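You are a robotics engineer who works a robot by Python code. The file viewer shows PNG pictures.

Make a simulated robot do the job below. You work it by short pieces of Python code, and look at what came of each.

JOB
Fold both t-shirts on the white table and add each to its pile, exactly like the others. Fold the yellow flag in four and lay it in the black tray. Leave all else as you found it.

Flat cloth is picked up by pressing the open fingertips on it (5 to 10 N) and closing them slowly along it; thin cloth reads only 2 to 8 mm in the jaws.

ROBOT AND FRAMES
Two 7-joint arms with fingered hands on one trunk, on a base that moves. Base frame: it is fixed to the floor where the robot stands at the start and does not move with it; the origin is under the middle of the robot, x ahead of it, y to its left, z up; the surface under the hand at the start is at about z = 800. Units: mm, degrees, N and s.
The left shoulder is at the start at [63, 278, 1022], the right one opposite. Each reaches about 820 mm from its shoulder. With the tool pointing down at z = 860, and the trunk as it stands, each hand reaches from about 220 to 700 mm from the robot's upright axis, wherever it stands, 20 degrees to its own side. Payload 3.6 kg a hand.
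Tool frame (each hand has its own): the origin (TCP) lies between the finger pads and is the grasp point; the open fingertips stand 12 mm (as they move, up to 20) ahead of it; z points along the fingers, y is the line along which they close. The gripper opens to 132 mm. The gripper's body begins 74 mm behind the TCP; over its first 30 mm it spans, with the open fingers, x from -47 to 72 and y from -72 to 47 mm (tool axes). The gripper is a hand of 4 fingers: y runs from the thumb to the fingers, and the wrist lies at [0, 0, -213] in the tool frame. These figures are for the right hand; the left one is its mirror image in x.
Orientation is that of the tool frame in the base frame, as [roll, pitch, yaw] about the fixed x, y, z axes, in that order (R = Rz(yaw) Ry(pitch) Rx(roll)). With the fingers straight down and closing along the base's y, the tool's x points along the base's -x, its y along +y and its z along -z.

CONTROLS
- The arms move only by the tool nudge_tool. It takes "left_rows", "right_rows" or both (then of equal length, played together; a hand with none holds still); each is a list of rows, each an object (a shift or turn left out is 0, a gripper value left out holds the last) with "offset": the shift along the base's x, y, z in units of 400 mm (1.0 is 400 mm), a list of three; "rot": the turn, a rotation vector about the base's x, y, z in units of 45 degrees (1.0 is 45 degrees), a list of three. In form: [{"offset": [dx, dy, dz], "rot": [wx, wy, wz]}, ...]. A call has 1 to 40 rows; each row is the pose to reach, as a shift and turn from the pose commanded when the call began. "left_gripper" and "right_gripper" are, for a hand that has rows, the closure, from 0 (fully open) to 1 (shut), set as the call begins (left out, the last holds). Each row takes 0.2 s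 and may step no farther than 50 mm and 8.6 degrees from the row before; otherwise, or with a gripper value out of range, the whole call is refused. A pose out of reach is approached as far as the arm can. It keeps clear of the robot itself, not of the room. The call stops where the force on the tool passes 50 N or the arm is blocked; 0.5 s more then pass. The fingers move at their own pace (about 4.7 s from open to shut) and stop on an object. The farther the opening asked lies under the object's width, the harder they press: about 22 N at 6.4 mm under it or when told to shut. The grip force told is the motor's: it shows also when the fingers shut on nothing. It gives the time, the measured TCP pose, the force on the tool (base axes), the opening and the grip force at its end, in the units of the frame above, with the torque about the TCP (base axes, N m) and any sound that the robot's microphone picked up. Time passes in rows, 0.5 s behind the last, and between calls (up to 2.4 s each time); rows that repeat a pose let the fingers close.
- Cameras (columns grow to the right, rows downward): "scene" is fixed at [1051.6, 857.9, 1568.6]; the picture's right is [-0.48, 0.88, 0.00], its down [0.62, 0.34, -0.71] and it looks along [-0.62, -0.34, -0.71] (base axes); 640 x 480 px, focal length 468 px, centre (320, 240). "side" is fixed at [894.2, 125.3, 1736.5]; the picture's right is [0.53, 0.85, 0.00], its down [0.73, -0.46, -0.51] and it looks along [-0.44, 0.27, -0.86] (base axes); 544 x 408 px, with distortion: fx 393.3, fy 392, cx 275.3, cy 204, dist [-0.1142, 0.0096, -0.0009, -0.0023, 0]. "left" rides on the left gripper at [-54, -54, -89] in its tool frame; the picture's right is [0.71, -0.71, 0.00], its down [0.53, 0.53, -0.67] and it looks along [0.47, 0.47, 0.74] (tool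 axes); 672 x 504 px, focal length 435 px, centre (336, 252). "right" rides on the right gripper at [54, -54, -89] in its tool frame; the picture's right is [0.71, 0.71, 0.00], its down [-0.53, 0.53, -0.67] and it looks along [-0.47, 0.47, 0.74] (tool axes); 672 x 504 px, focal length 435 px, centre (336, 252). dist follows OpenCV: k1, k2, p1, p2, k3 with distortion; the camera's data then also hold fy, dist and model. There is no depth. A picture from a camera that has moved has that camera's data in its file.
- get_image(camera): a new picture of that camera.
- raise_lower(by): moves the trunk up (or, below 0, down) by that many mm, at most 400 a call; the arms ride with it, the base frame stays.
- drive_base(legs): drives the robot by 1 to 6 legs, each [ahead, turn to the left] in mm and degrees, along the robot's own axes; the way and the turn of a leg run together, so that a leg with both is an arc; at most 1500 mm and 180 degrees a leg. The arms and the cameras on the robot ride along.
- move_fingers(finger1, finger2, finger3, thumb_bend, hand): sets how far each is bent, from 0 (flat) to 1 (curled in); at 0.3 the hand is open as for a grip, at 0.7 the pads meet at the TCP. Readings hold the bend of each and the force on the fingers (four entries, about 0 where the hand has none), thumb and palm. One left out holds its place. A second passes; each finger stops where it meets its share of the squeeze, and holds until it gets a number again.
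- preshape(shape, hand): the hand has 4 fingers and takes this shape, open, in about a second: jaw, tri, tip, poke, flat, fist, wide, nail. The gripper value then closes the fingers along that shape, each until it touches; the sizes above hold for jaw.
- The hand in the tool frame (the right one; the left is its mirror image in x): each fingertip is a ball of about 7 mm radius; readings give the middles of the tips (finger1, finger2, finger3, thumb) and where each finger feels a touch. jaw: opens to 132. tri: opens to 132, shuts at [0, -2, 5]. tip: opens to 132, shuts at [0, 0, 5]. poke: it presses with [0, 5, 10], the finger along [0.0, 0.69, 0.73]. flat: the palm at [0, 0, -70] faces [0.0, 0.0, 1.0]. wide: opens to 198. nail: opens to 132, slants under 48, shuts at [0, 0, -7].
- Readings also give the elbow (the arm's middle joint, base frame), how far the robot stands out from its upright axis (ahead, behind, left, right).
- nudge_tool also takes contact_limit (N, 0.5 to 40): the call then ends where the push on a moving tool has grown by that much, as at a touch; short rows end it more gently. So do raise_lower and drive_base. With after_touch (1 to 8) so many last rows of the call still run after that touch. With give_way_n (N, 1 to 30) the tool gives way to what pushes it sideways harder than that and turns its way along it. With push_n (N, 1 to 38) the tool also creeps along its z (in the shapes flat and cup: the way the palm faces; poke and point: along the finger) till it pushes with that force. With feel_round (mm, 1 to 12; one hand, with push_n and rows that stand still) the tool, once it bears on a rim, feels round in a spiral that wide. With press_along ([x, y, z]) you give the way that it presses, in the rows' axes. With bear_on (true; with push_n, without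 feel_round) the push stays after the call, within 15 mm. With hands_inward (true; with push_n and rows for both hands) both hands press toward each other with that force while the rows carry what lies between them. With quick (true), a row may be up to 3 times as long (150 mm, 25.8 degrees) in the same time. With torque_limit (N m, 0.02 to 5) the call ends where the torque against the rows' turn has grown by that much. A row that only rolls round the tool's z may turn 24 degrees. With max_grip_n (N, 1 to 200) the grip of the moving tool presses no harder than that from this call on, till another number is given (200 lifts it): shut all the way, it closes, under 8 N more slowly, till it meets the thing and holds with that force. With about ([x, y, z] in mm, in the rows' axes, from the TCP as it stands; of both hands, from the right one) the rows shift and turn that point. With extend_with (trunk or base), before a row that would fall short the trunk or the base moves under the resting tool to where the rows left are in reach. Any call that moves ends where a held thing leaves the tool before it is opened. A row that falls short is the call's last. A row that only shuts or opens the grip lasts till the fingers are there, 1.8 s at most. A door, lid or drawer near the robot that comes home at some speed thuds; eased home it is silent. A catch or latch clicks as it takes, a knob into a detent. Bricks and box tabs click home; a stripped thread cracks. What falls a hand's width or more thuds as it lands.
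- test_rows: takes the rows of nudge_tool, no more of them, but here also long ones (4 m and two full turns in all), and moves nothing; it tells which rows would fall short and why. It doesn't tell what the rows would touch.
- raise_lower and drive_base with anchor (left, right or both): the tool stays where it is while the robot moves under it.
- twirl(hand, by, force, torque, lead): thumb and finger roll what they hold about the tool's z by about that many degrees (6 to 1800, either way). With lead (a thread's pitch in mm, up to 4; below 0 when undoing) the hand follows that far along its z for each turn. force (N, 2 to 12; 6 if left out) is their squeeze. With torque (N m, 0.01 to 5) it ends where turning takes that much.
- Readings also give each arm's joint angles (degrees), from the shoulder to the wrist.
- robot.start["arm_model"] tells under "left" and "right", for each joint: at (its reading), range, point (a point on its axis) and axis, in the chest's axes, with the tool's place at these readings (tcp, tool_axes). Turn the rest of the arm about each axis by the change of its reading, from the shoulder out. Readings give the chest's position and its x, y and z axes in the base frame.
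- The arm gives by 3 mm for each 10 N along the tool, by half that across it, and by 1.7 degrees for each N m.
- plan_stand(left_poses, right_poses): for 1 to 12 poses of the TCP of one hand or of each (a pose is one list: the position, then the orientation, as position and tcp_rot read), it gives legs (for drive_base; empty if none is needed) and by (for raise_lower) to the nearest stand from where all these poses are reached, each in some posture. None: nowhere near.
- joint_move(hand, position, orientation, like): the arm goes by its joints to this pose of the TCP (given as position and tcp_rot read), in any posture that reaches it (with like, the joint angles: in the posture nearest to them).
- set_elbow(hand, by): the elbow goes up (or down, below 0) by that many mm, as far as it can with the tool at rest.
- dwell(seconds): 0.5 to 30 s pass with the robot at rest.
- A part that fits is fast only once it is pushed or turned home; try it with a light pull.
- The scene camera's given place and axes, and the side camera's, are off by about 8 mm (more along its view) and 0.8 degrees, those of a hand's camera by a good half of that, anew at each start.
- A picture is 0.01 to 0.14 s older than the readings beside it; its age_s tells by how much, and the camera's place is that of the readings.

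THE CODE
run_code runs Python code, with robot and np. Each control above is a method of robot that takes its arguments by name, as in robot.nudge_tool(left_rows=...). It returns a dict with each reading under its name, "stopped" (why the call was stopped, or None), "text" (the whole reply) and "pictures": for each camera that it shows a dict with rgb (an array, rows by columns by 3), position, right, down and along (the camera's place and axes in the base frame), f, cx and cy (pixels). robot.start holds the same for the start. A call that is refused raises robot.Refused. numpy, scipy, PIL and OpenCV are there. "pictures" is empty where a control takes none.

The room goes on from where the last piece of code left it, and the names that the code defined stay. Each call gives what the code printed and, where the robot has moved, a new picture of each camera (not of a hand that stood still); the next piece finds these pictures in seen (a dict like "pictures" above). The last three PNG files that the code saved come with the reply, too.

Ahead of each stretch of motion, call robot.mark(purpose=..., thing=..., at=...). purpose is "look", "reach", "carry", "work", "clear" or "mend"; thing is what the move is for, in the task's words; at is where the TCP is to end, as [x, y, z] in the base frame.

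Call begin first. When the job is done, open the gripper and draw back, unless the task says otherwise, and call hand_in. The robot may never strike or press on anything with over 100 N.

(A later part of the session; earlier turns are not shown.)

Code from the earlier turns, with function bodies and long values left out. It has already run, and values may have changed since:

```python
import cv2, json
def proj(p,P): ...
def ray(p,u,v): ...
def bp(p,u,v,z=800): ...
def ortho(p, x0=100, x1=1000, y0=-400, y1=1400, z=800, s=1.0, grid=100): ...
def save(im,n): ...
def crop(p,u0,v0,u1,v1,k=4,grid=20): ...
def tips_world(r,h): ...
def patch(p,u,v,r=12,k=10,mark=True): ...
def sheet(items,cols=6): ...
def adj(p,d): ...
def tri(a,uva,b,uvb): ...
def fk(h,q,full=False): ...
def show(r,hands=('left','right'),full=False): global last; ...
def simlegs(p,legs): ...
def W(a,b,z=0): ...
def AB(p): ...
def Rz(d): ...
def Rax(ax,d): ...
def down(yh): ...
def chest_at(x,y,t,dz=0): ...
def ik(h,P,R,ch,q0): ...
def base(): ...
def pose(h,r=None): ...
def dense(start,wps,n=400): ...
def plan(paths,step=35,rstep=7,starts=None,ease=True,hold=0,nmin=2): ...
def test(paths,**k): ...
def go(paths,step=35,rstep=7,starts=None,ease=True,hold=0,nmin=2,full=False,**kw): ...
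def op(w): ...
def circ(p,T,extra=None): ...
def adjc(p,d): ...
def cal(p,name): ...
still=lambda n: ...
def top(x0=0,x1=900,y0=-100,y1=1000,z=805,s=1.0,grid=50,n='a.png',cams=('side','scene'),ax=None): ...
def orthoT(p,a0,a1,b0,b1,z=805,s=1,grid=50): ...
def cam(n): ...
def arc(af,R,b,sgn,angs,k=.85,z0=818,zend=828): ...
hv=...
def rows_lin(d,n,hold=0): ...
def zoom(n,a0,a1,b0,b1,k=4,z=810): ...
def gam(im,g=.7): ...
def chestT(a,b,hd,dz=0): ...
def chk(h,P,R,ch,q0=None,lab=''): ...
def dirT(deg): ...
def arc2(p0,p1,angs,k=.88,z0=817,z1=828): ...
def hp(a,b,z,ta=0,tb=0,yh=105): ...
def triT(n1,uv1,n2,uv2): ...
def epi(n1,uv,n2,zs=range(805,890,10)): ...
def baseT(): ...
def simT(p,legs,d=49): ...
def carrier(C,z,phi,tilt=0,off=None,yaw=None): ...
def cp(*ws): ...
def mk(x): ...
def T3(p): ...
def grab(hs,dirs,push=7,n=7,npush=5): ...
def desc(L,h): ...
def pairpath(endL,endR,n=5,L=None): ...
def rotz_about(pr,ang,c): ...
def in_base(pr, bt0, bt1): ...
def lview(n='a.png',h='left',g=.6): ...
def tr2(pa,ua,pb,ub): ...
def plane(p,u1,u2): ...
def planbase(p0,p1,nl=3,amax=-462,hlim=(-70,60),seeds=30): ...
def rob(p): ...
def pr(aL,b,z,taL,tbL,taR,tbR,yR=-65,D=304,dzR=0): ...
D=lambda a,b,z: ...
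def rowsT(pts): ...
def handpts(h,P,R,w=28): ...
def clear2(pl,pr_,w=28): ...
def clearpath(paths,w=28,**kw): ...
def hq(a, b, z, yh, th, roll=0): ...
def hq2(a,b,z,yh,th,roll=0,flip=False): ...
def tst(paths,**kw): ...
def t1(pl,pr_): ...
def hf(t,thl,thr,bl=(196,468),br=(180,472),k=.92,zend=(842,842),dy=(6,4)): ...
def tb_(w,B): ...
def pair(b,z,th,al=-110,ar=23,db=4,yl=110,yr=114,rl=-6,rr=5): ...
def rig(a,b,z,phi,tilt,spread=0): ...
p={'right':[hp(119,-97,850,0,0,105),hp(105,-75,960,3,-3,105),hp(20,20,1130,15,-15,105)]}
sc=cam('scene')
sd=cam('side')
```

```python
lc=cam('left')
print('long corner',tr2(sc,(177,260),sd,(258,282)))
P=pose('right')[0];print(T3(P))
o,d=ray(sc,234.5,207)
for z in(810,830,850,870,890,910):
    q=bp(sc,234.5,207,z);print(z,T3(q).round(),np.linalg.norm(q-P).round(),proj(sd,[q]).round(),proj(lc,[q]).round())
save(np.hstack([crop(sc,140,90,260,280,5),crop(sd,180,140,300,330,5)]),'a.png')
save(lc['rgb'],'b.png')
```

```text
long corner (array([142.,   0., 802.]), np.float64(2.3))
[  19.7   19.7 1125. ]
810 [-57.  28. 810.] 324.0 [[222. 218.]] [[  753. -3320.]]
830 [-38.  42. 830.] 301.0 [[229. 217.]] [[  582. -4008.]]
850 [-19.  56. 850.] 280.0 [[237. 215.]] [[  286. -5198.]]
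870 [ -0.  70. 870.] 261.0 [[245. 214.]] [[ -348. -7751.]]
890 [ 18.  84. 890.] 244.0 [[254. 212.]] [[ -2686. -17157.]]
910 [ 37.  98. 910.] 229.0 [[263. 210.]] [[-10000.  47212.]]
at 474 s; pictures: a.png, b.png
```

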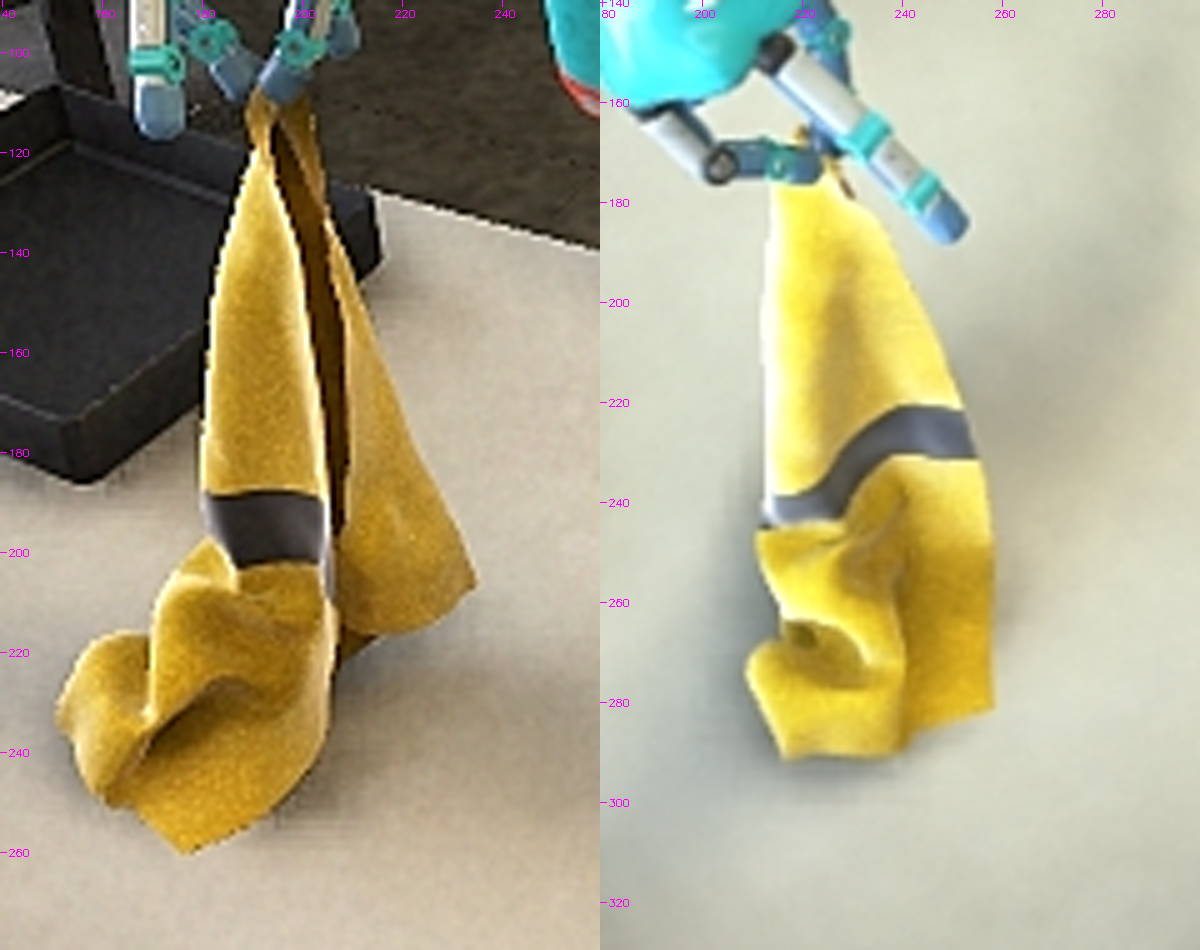

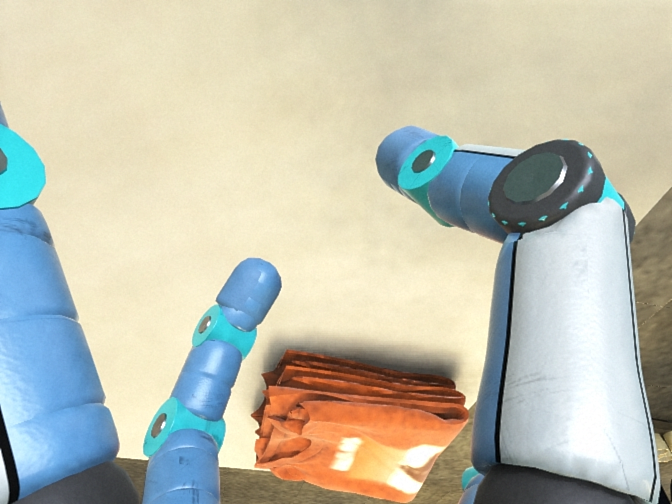

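```python
def hl(a,b,z,hd,pitch=0,sy=1,roll=0):
    zz=dirT(hd)*np.cos(np.radians(pitch))-np.array([0,0,1.])*np.sin(np.radians(pitch));y=sy*dirT(hd+90);x=np.cross(y,zz)
    return (W(a,b,z),Rax(zz,roll)@np.c_[x,y,zz])
print('stripe',tr2(sc,(204,189),sd,(252,221)),tr2(sc,(204,202),sd,(255,231)))
for hd in(-60,-75,-90):
  for pit in(0,15):
    L=hl(-110,230,960,hd,pit)
    p={'left':[L],'right':[hp(-40,40,1238,32,-20,80)]}
    print(hd,pit,tst(p),tst({'left':[L,hl(-70,80,960,hd,pit)]}))
print(last['left_joint angles'])
am=robot.start['arm_model']
print([j['range'] for j in am['left']['joints']] if 'joints' in am['left'] else am['left'])
```

```text
stripe (array([ 66.,  48., 960.]), np.float64(5.7)) (array([ 76.,  47., 931.]), np.float64(9.7))
-60 0 OK OK
-60 15 OK OK
-75 0 OK OK
-75 15 OK OK
-90 0 OK OK
-90 15 OK OK
[100.6, 63.0, -79.8, 110.8, -72.6, 86.8, -57.9]
{'at': [76.63, 87.43, -36.8, 102.78, -72.39, 115.09, -50.24], 'range': [[-66.0, 170.0], [-23.0, 147.0], [-147.0, 147.0], [2.0, 144.0], [-164.0, 164.0], [-115.0, 115.0], [-172.0, 172.0]], 'point': [[18.9, 214.5, 1.4], [38.4, 278.0, 16.2], [69.2, 364.3, 35.3], [162.4, 554.5, 96.1], [235.6, 524.8, 151.8], [361.4, 411.3, 250.0], [367.4, 410.9, 195.3]], 'axis': [[0.0003, -0.9553, -0.2956], [0.2304, -0.2876, 0.9296], [-0.3287, -0.9222, -0.2038], [0.5954, -0.0348, -0.8027], [-0.6423, 0.5797, -0.5015], [0.6402, 0.7654, 0.0648], [-0.1093, 0.0072, 0.994]], 'slides': [False, False, False, False, False, False, False], 'tcp': [384.7, 409.7, 38.4], 'tool_axes': [[-0.994, 0.0051, -0.1093], [0.0058, 1.0, -0.0066], [0.1093, -0.0072, -0.994]]}
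at 475 s; pictures: scene, side
```

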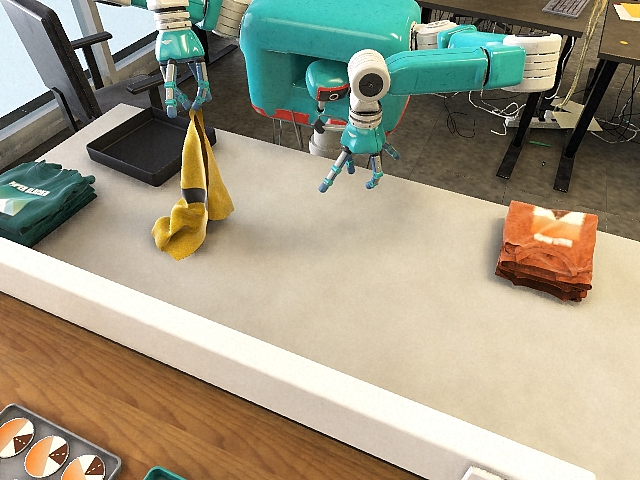

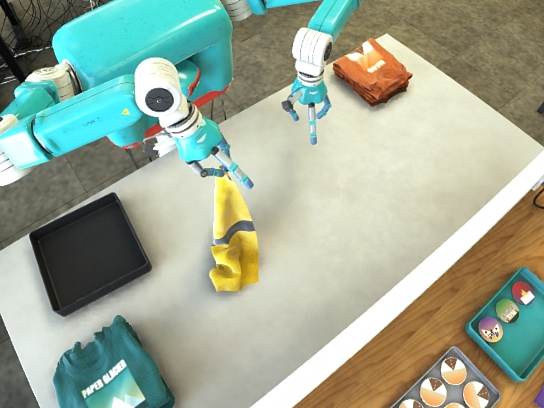

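```python
robot.mark(purpose='reach',thing='yellow flag',at=W(-65,90,960).tolist())
p={'left':[hl(-100,235,962,-75,0)],'right':[hp(-25,45,1240,32,-20,80)]}
r=go(p,step=30,hold=3,full=True)
sc=cam('scene');sd=cam('side');lc=cam('left')
save(np.hstack([crop(sc,150,40,310,280,4),crop(sd,170,90,330,330,4)]),'a.png')
lview('b.png',g=1);
```

```text
t 479.2 stopped None base [-48.9, 301.6, 9.8] chest [-39.6, 304.9, 1092.0]
  left [326.4, 472.9, 962.4] [140.9, 90.0, 70.9] F [-0.6, 6.0, 0.2] w 43.2 gf 0.1
    tips [[-94.2, 0.0, -6.8], [0.4, 28.6, 5.0], [96.8, 0.2, -9.8], [0.1, -28.2, 6.1]] bend [0.07, 0.57, 0.05, 0.57] ff [0.1, 0.0, 0.0, 0.0, 0.0, 0.0] 
    q [25.0, 54.9, -31.6, 120.4, -47.9, 30.6, -160.1] elbow [20.2, 840.9, 928.0]
  right [418.3, 290.5, 1239.8] [144.2, 11.4, 165.7] F [-0.8, -0.1, -1.0] w 0.0 gf 22.1
    tips [[75.9, 0.3, 3.7], [-0.1, 7.6, 5.8], [-75.0, -0.2, 3.0], [-0.4, -4.1, 5.0]] bend [0.26, 0.69, 0.28, 0.7] ff [0.0, 0.0, 0.0, 0.0, 0.0, 0.0] 
    q [117.4, 61.4, -63.9, 95.9, 112.7, -77.3, -0.3] elbow [286.0, -73.0, 1284.1]
  >> ["left joints allow a turn about the tool's z of: [30.0, -360.0]", "right joints allow a turn about the tool's z of: [180.0, -170.0]"]
at 480 s; pictures: scene, right, left, side, a.png, b.png
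```

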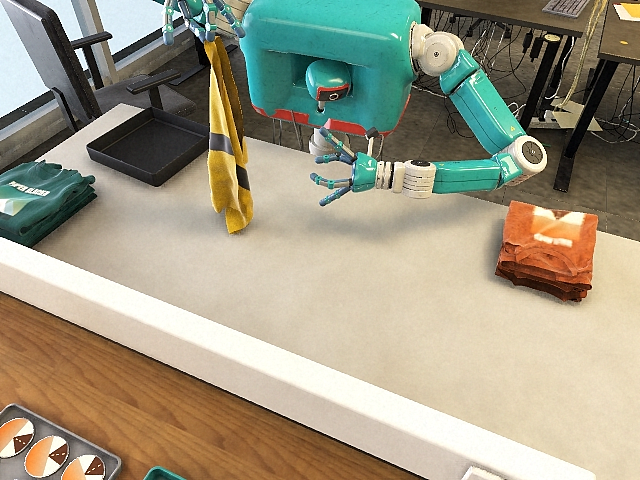

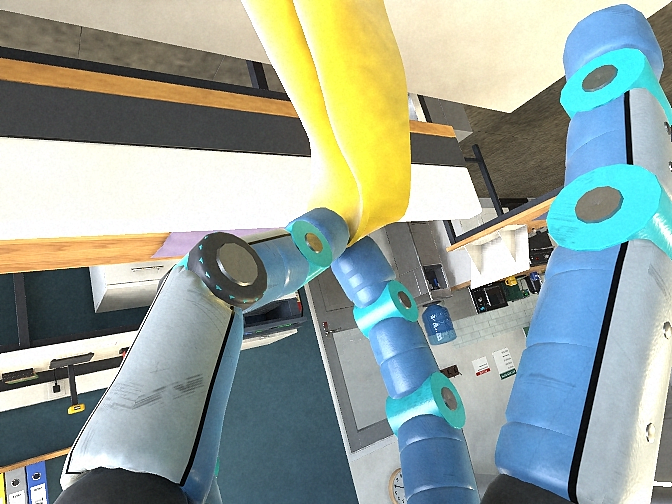

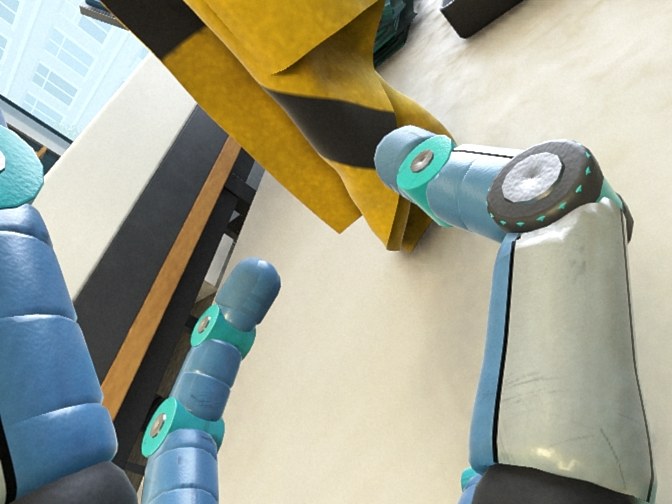

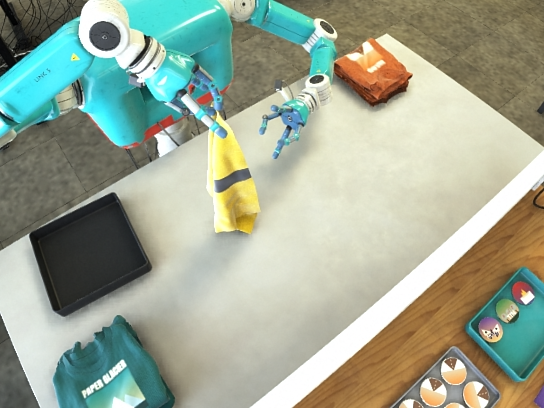

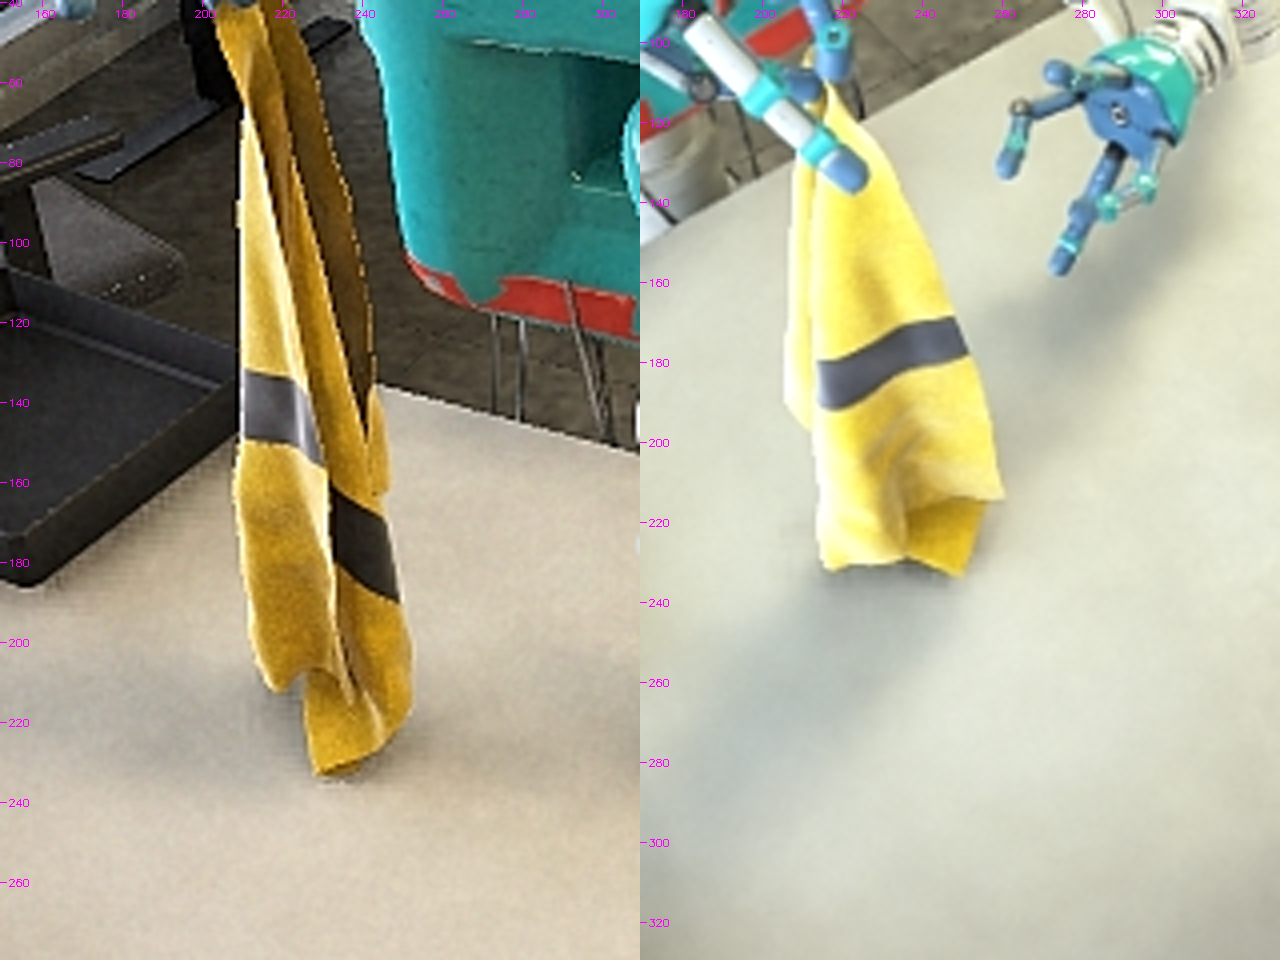

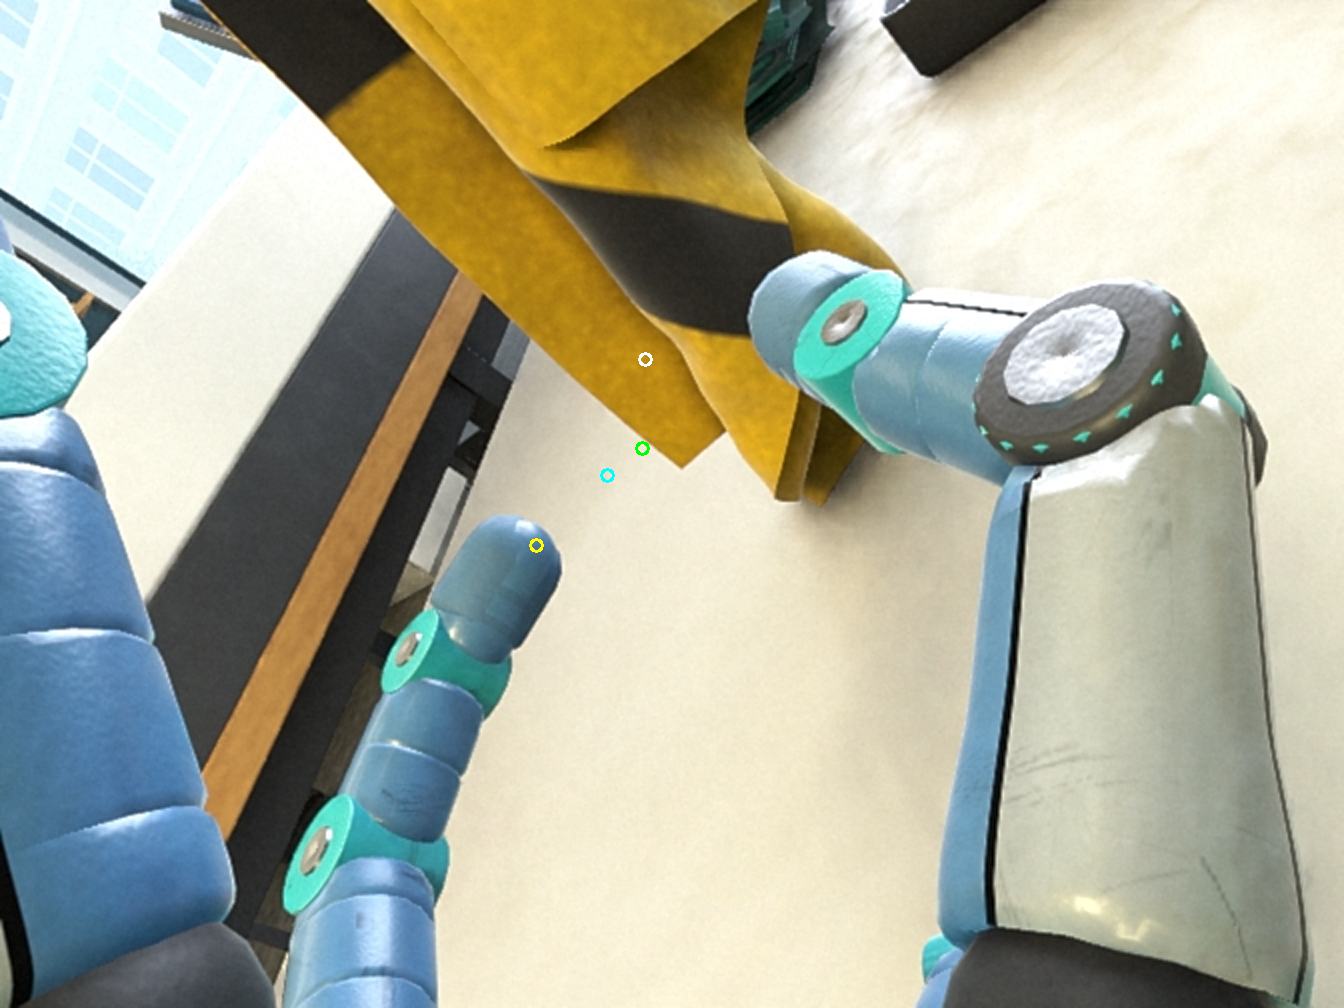

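```python
sc=cam('scene');sd=cam('side');lc=cam('left')
print('short',tr2(lc,(272,73),sc,(242,163)))
print('long',tr2(lc,(341,233),sc,(238,216)),tr2(lc,(341,233),sd,(260,214)))
print('stripe mid fold',tr2(lc,(265,87),sc,(232,162)),tr2(lc,(322,157),sc,(232,176)))
print('stripe edge1',tr2(lc,(163,60),sd,(251,178)))
print(T3(np.array(lc['position'])))
def gam(im,g=.6): return ((im.astype(float)/255)**g*255).astype(np.uint8)
save(gam(crop(lc,100,0,460,270,4)),'a.png')
save(gam(crop(sc,200,30,270,240,6)),'b.png')
```

```text
short (array([-28.,  86., 976.]), np.float64(3.3))
long (array([ 24.,  96., 868.]), np.float64(9.5)) (array([ 22., 101., 866.]), np.float64(3.0))
stripe mid fold (array([-13.,  73., 976.]), np.float64(16.2)) (array([-10.,  74., 930.]), np.float64(37.6))
stripe edge1 (array([  10.,   92., 1021.]), np.float64(2.6))
[-174.6  303.  1011.5]
at 483 s; pictures: a.png, b.png
```

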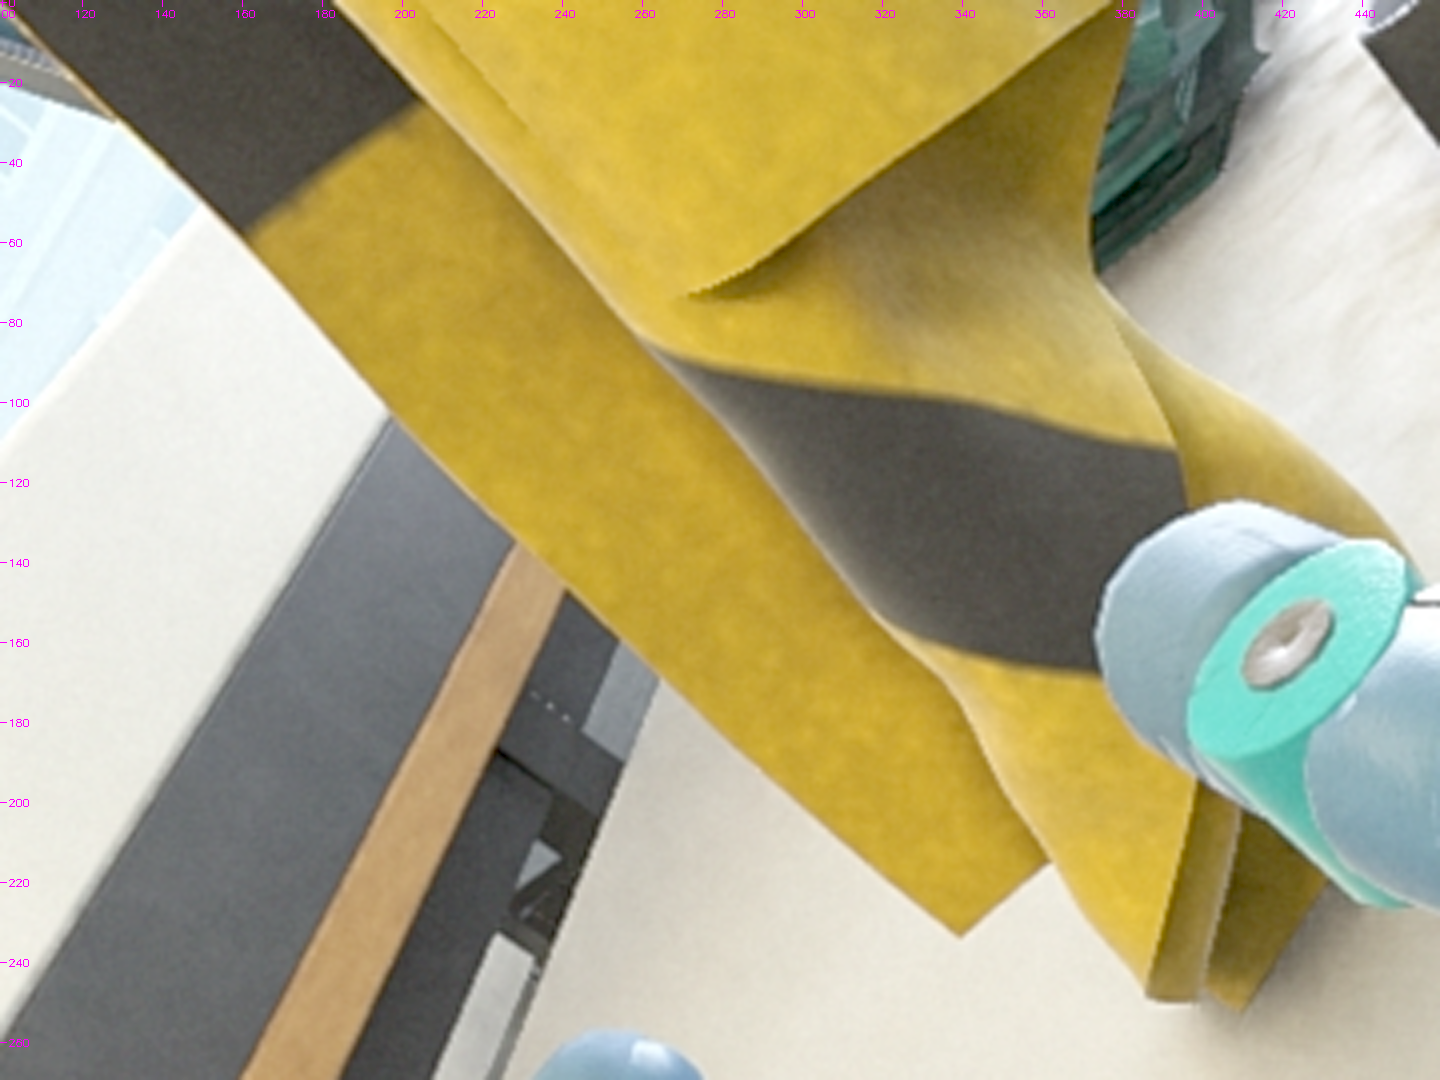

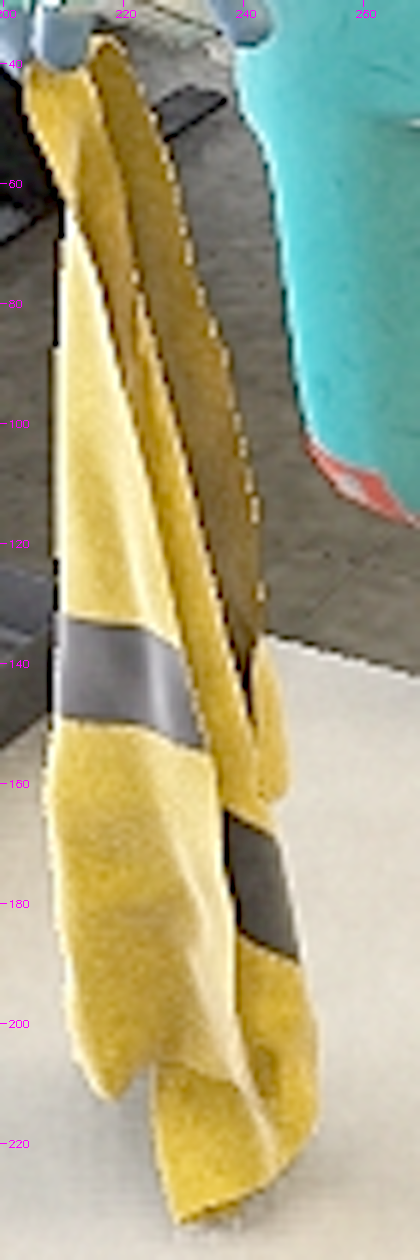

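```python
for uv in[(272,73),(300,54),(340,25),(375,0)]:
    print(uv,[ (T3(bp(lc,*uv,z)).round().tolist(),proj(sc,[bp(lc,*uv,z)]).round()[0].tolist()) for z in(972,976,980)])
for uv in[(265,87),(290,94),(320,98),(345,101),(370,108),(392,112)]:
    print(uv,tr2(lc,uv,sc,(245,168)))
print(T3(pose('right')[0]))
```

```text
(272, 73) [([-18.0, 74.0, 972.0], [235.0, 166.0]), ([-34.0, 97.0, 976.0], [248.0, 163.0]), ([-50.0, 120.0, 980.0], [261.0, 160.0])]
(300, 54) [([-52.0, 92.0, 972.0], [251.0, 160.0]), ([-64.0, 114.0, 976.0], [262.0, 158.0]), ([-76.0, 135.0, 980.0], [273.0, 156.0])]
(340, 25) [([-86.0, 110.0, 972.0], [265.0, 154.0]), ([-95.0, 129.0, 976.0], [275.0, 152.0]), ([-104.0, 149.0, 980.0], [285.0, 151.0])]
(375, 0) [([-108.0, 122.0, 972.0], [275.0, 150.0]), ([-115.0, 140.0, 976.0], [284.0, 149.0]), ([-122.0, 158.0, 980.0], [292.0, 147.0])]
(265, 87) (array([-23.,  95., 972.]), np.float64(2.1))
(290, 94) (array([-30.,  91., 962.]), np.float64(4.4))
(320, 98) (array([-40.,  85., 950.]), np.float64(10.2))
(345, 101) (array([-48.,  80., 940.]), np.float64(14.9))
(370, 108) (array([-56.,  76., 930.]), np.float64(21.9))
(392, 112) (array([-64.,  72., 920.]), np.float64(27.1))
[ -24.8   44.9 1239.8]
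at 483 s; pictures: none, as the robot has not moved
```

```python
robot.mark(purpose='work',thing='yellow flag',at=W(-100,45,1200).tolist())
p={'right':[hp(-55,45,1212,22,-17,95),hp(-100,45,1200,14,-15,108)]}
print(tst(p))
r=go(p,step=22,rstep=5,hold=3,full=True)
sc=cam('scene');sd=cam('side');lc=cam('left')
save(np.hstack([crop(sc,170,30,330,270,4),crop(sd,160,70,320,310,4)]),'a.png')
lview('b.png',g=.8);
```

```text
OK
t 485.3 stopped None base [-48.9, 301.6, 9.8] chest [-39.5, 304.9, 1090.9]
  right [342.7, 283.6, 1200.6] [170.9, 18.1, -160.3] F [-0.4, 0.0, -0.3] w 0.0 gf 22.3
    tips [[75.9, 0.3, 3.7], [-0.1, 7.6, 5.8], [-75.0, -0.2, 3.0], [-0.4, -4.1, 5.0]] bend [0.26, 0.69, 0.28, 0.7] ff [0.1, 0.1, 0.1, 0.0, 0.0, 0.1] 
    q [122.1, 56.0, -64.3, 103.0, 116.2, -92.1, -20.2] elbow [285.3, -42.2, 1301.9]
  >> ["right joints allow a turn about the tool's z of: [220.0, -160.0]"]
at 486 s; pictures: scene, right, side, a.png, b.png
```

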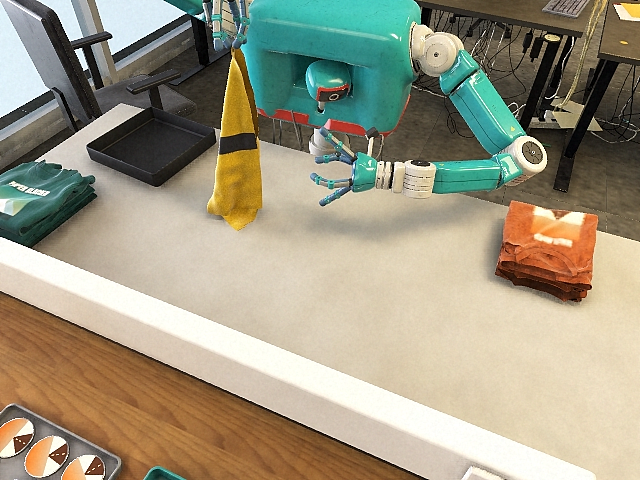

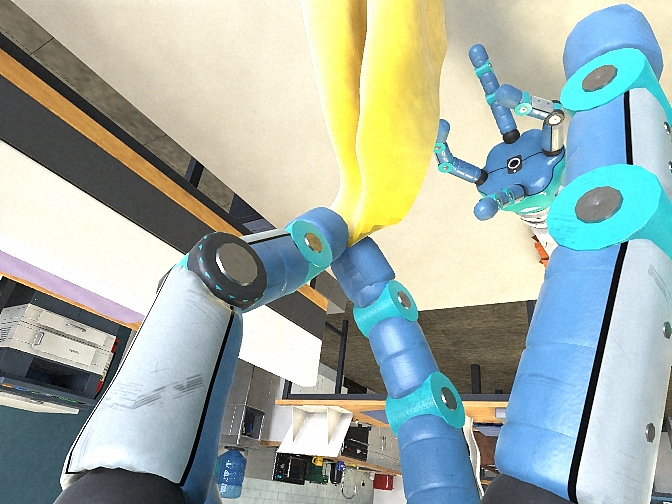

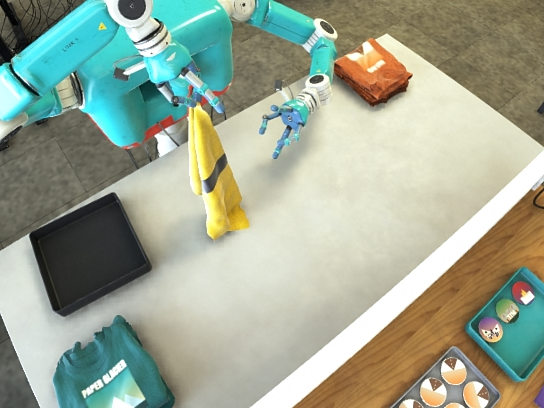

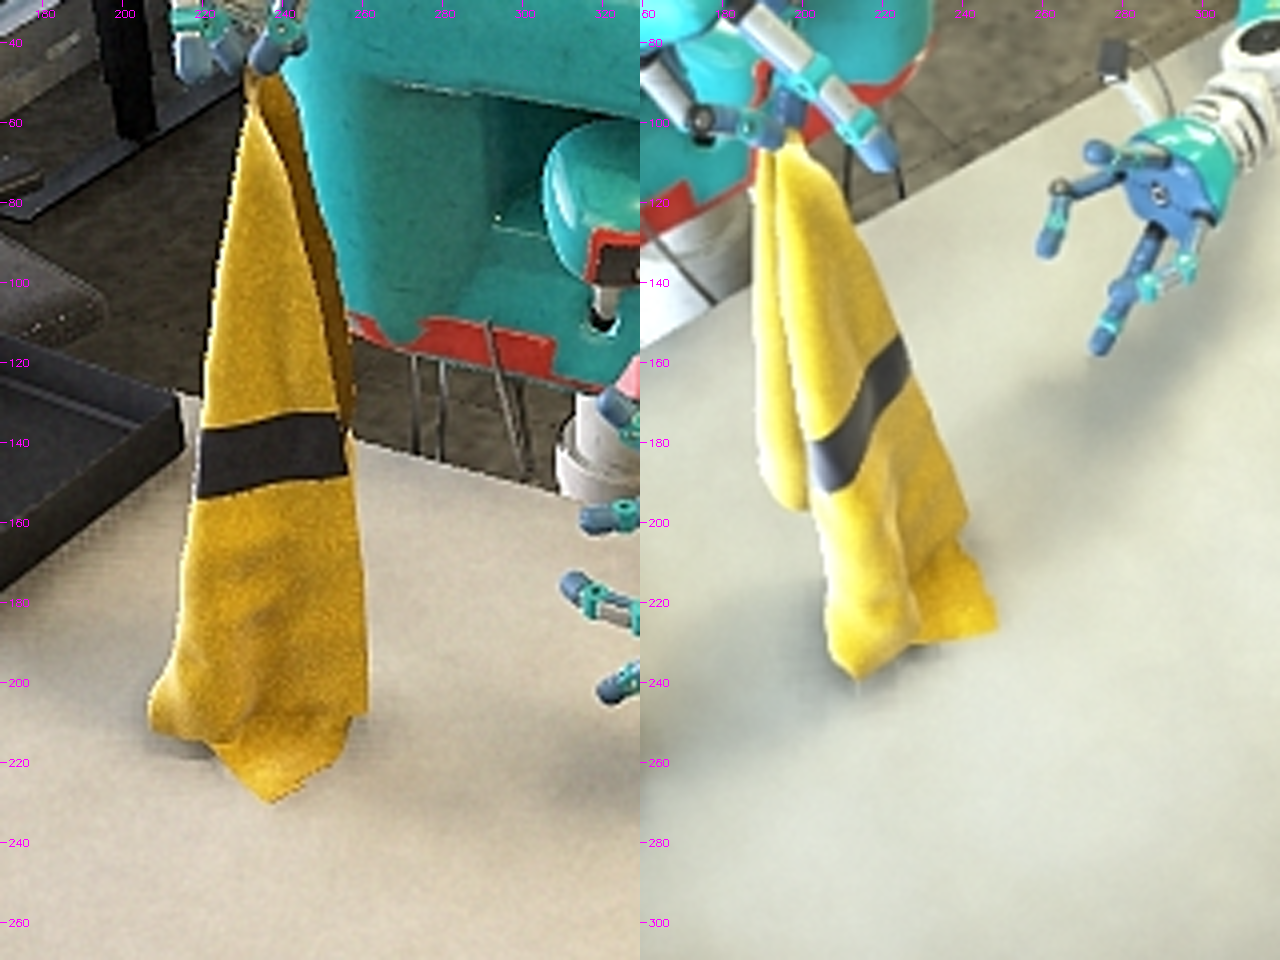

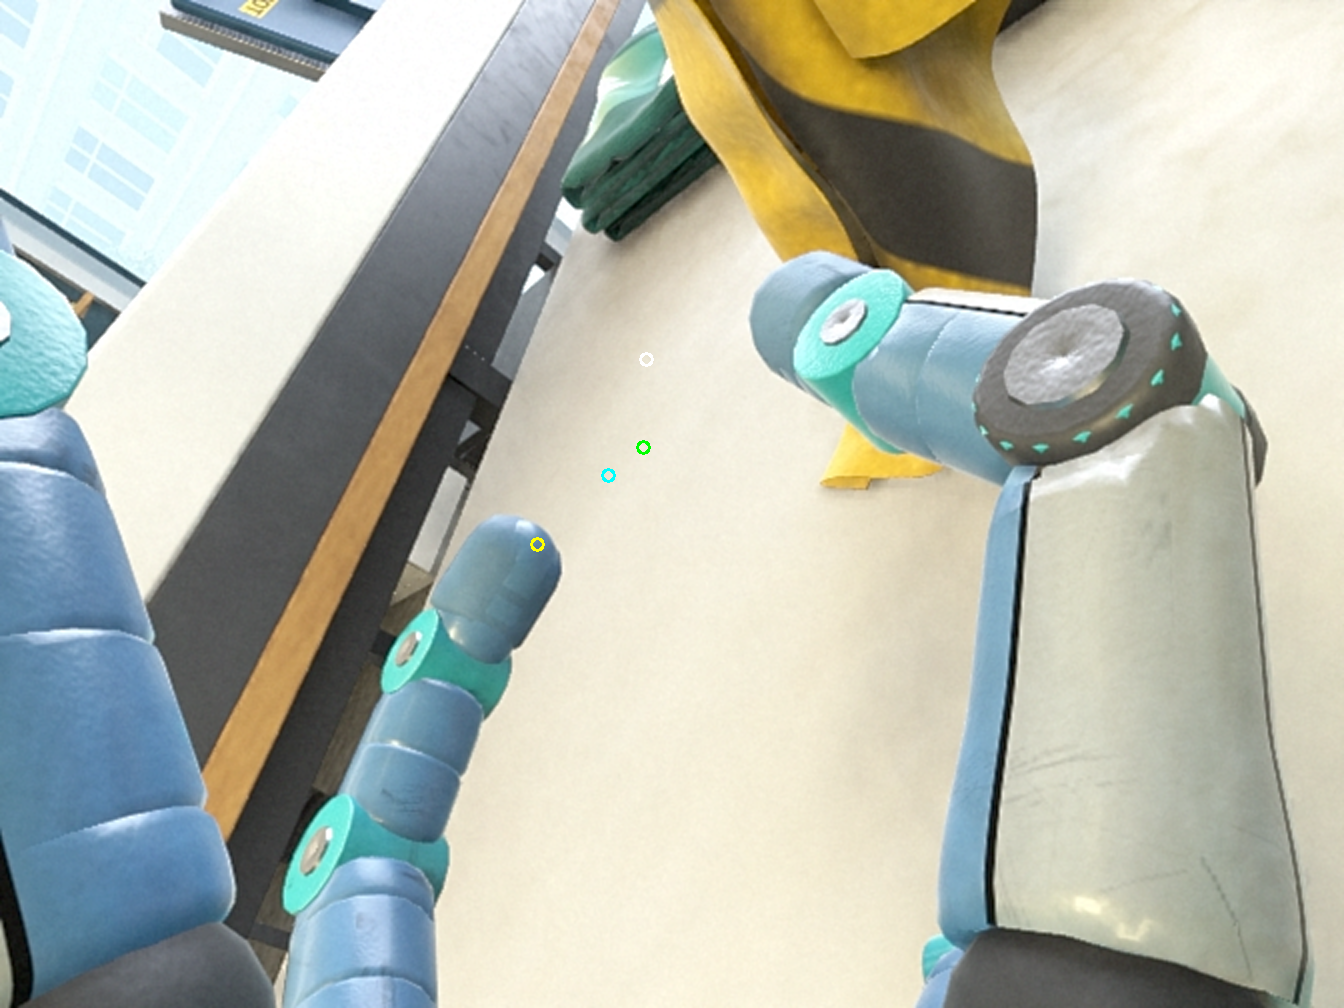

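```python
lc=cam('left');sc=cam('scene');sd=cam('side');rc=cam('right');P=pose('right')[0]+pose('right')[1]@np.array([0,0,5])
o,d=ray(lc,428,28.5);d=d/np.linalg.norm(d)
for t in range(200,300,12):
    q=o+d*t;print(t,T3(q).round(),np.linalg.norm(q-P).round(),proj(sc,[q]).round()[0],proj(sd,[q]).round()[0],proj(rc,[q]).round()[0])
lcA=lc
save(gam(crop(lc,300,0,560,200,4),.7),'a.png');save((255*(crop(rc,280,0,480,250,4)/255.)**2.2).astype(np.uint8),'b.png')
```

```text
200 [-117.  122.  950.] 258.0 [277. 156.] [233. 155.] [457. -25.]
212 [-114.  111.  946.] 259.0 [272. 157.] [230. 159.] [447. -41.]
224 [-110.  100.  942.] 259.0 [267. 158.] [228. 163.] [436. -58.]
236 [-107.   89.  939.] 261.0 [263. 159.] [225. 167.] [425. -75.]
248 [-104.   78.  935.] 263.0 [258. 160.] [222. 171.] [414. -93.]
260 [-100.   67.  931.] 266.0 [253. 161.] [220. 175.] [ 402. -112.]
272 [-97.  56. 928.] 269.0 [248. 162.] [217. 179.] [ 390. -131.]
284 [-93.  45. 924.] 272.0 [244. 163.] [214. 183.] [ 377. -151.]
296 [-90.  34. 920.] 276.0 [239. 163.] [212. 187.] [ 364. -172.]
at 489 s; pictures: a.png, b.png
```

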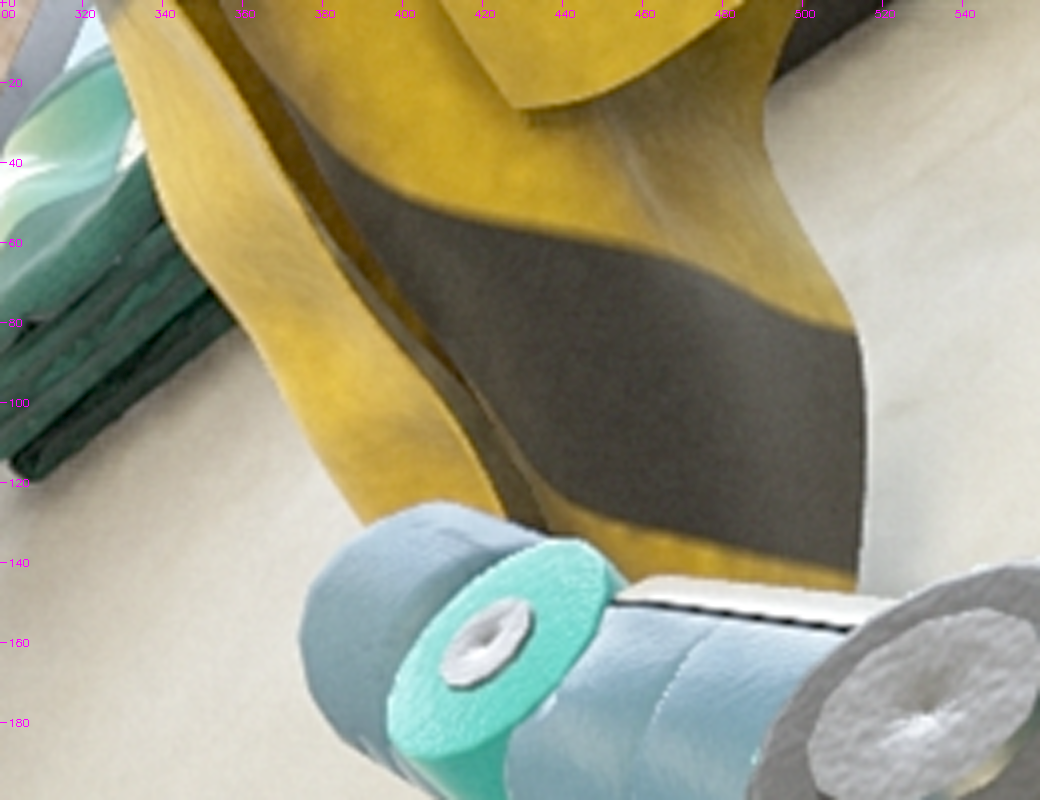

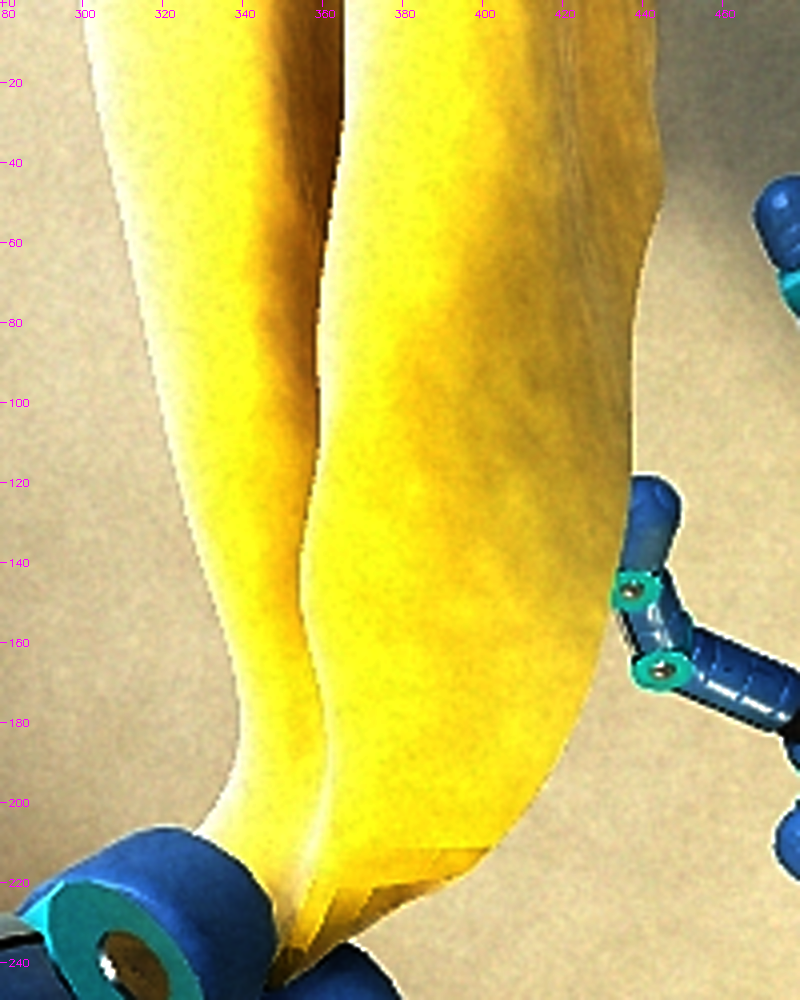

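```python
robot.mark(purpose='reach',thing='yellow flag',at=W(-118,80,1030).tolist())
p={'left':[hl(-118,150,1035,-82,0)]}
print(tst(p))
r=go(p,step=30,hold=2,full=True,left_gripper=op(30))
sc=cam('scene');sd=cam('side');rc=cam('right');lc=lview('b.png',g=.8)
save(np.hstack([crop(sc,200,30,360,270,4),crop(sd,160,50,320,290,4)]),'a.png')
```

```text
OK
t 490.3 stopped None base [-48.9, 301.6, 9.8] chest [-39.6, 305.1, 1091.6]
  left [315.7, 386.9, 1034.9] [-83.5, 90.0, -160.3] F [0.1, 5.8, -0.2] w 30.6 gf 0.1
    tips [[-94.4, -0.2, -8.0], [-0.2, 21.8, 5.7], [96.8, 0.2, -9.8], [0.5, -21.3, 5.3]] bend [0.06, 0.61, 0.06, 0.61] ff [0.1, 0.0, 0.0, 0.1, 0.1, 0.1] 
    q [45.4, 52.7, -43.1, 125.8, -61.2, 21.6, -135.6] elbow [105.9, 825.9, 972.0]
  >> ["left joints allow a turn about the tool's z of: [50.0, -360.0]"]
at 490 s; pictures: scene, left, side, b.png, a.png
```

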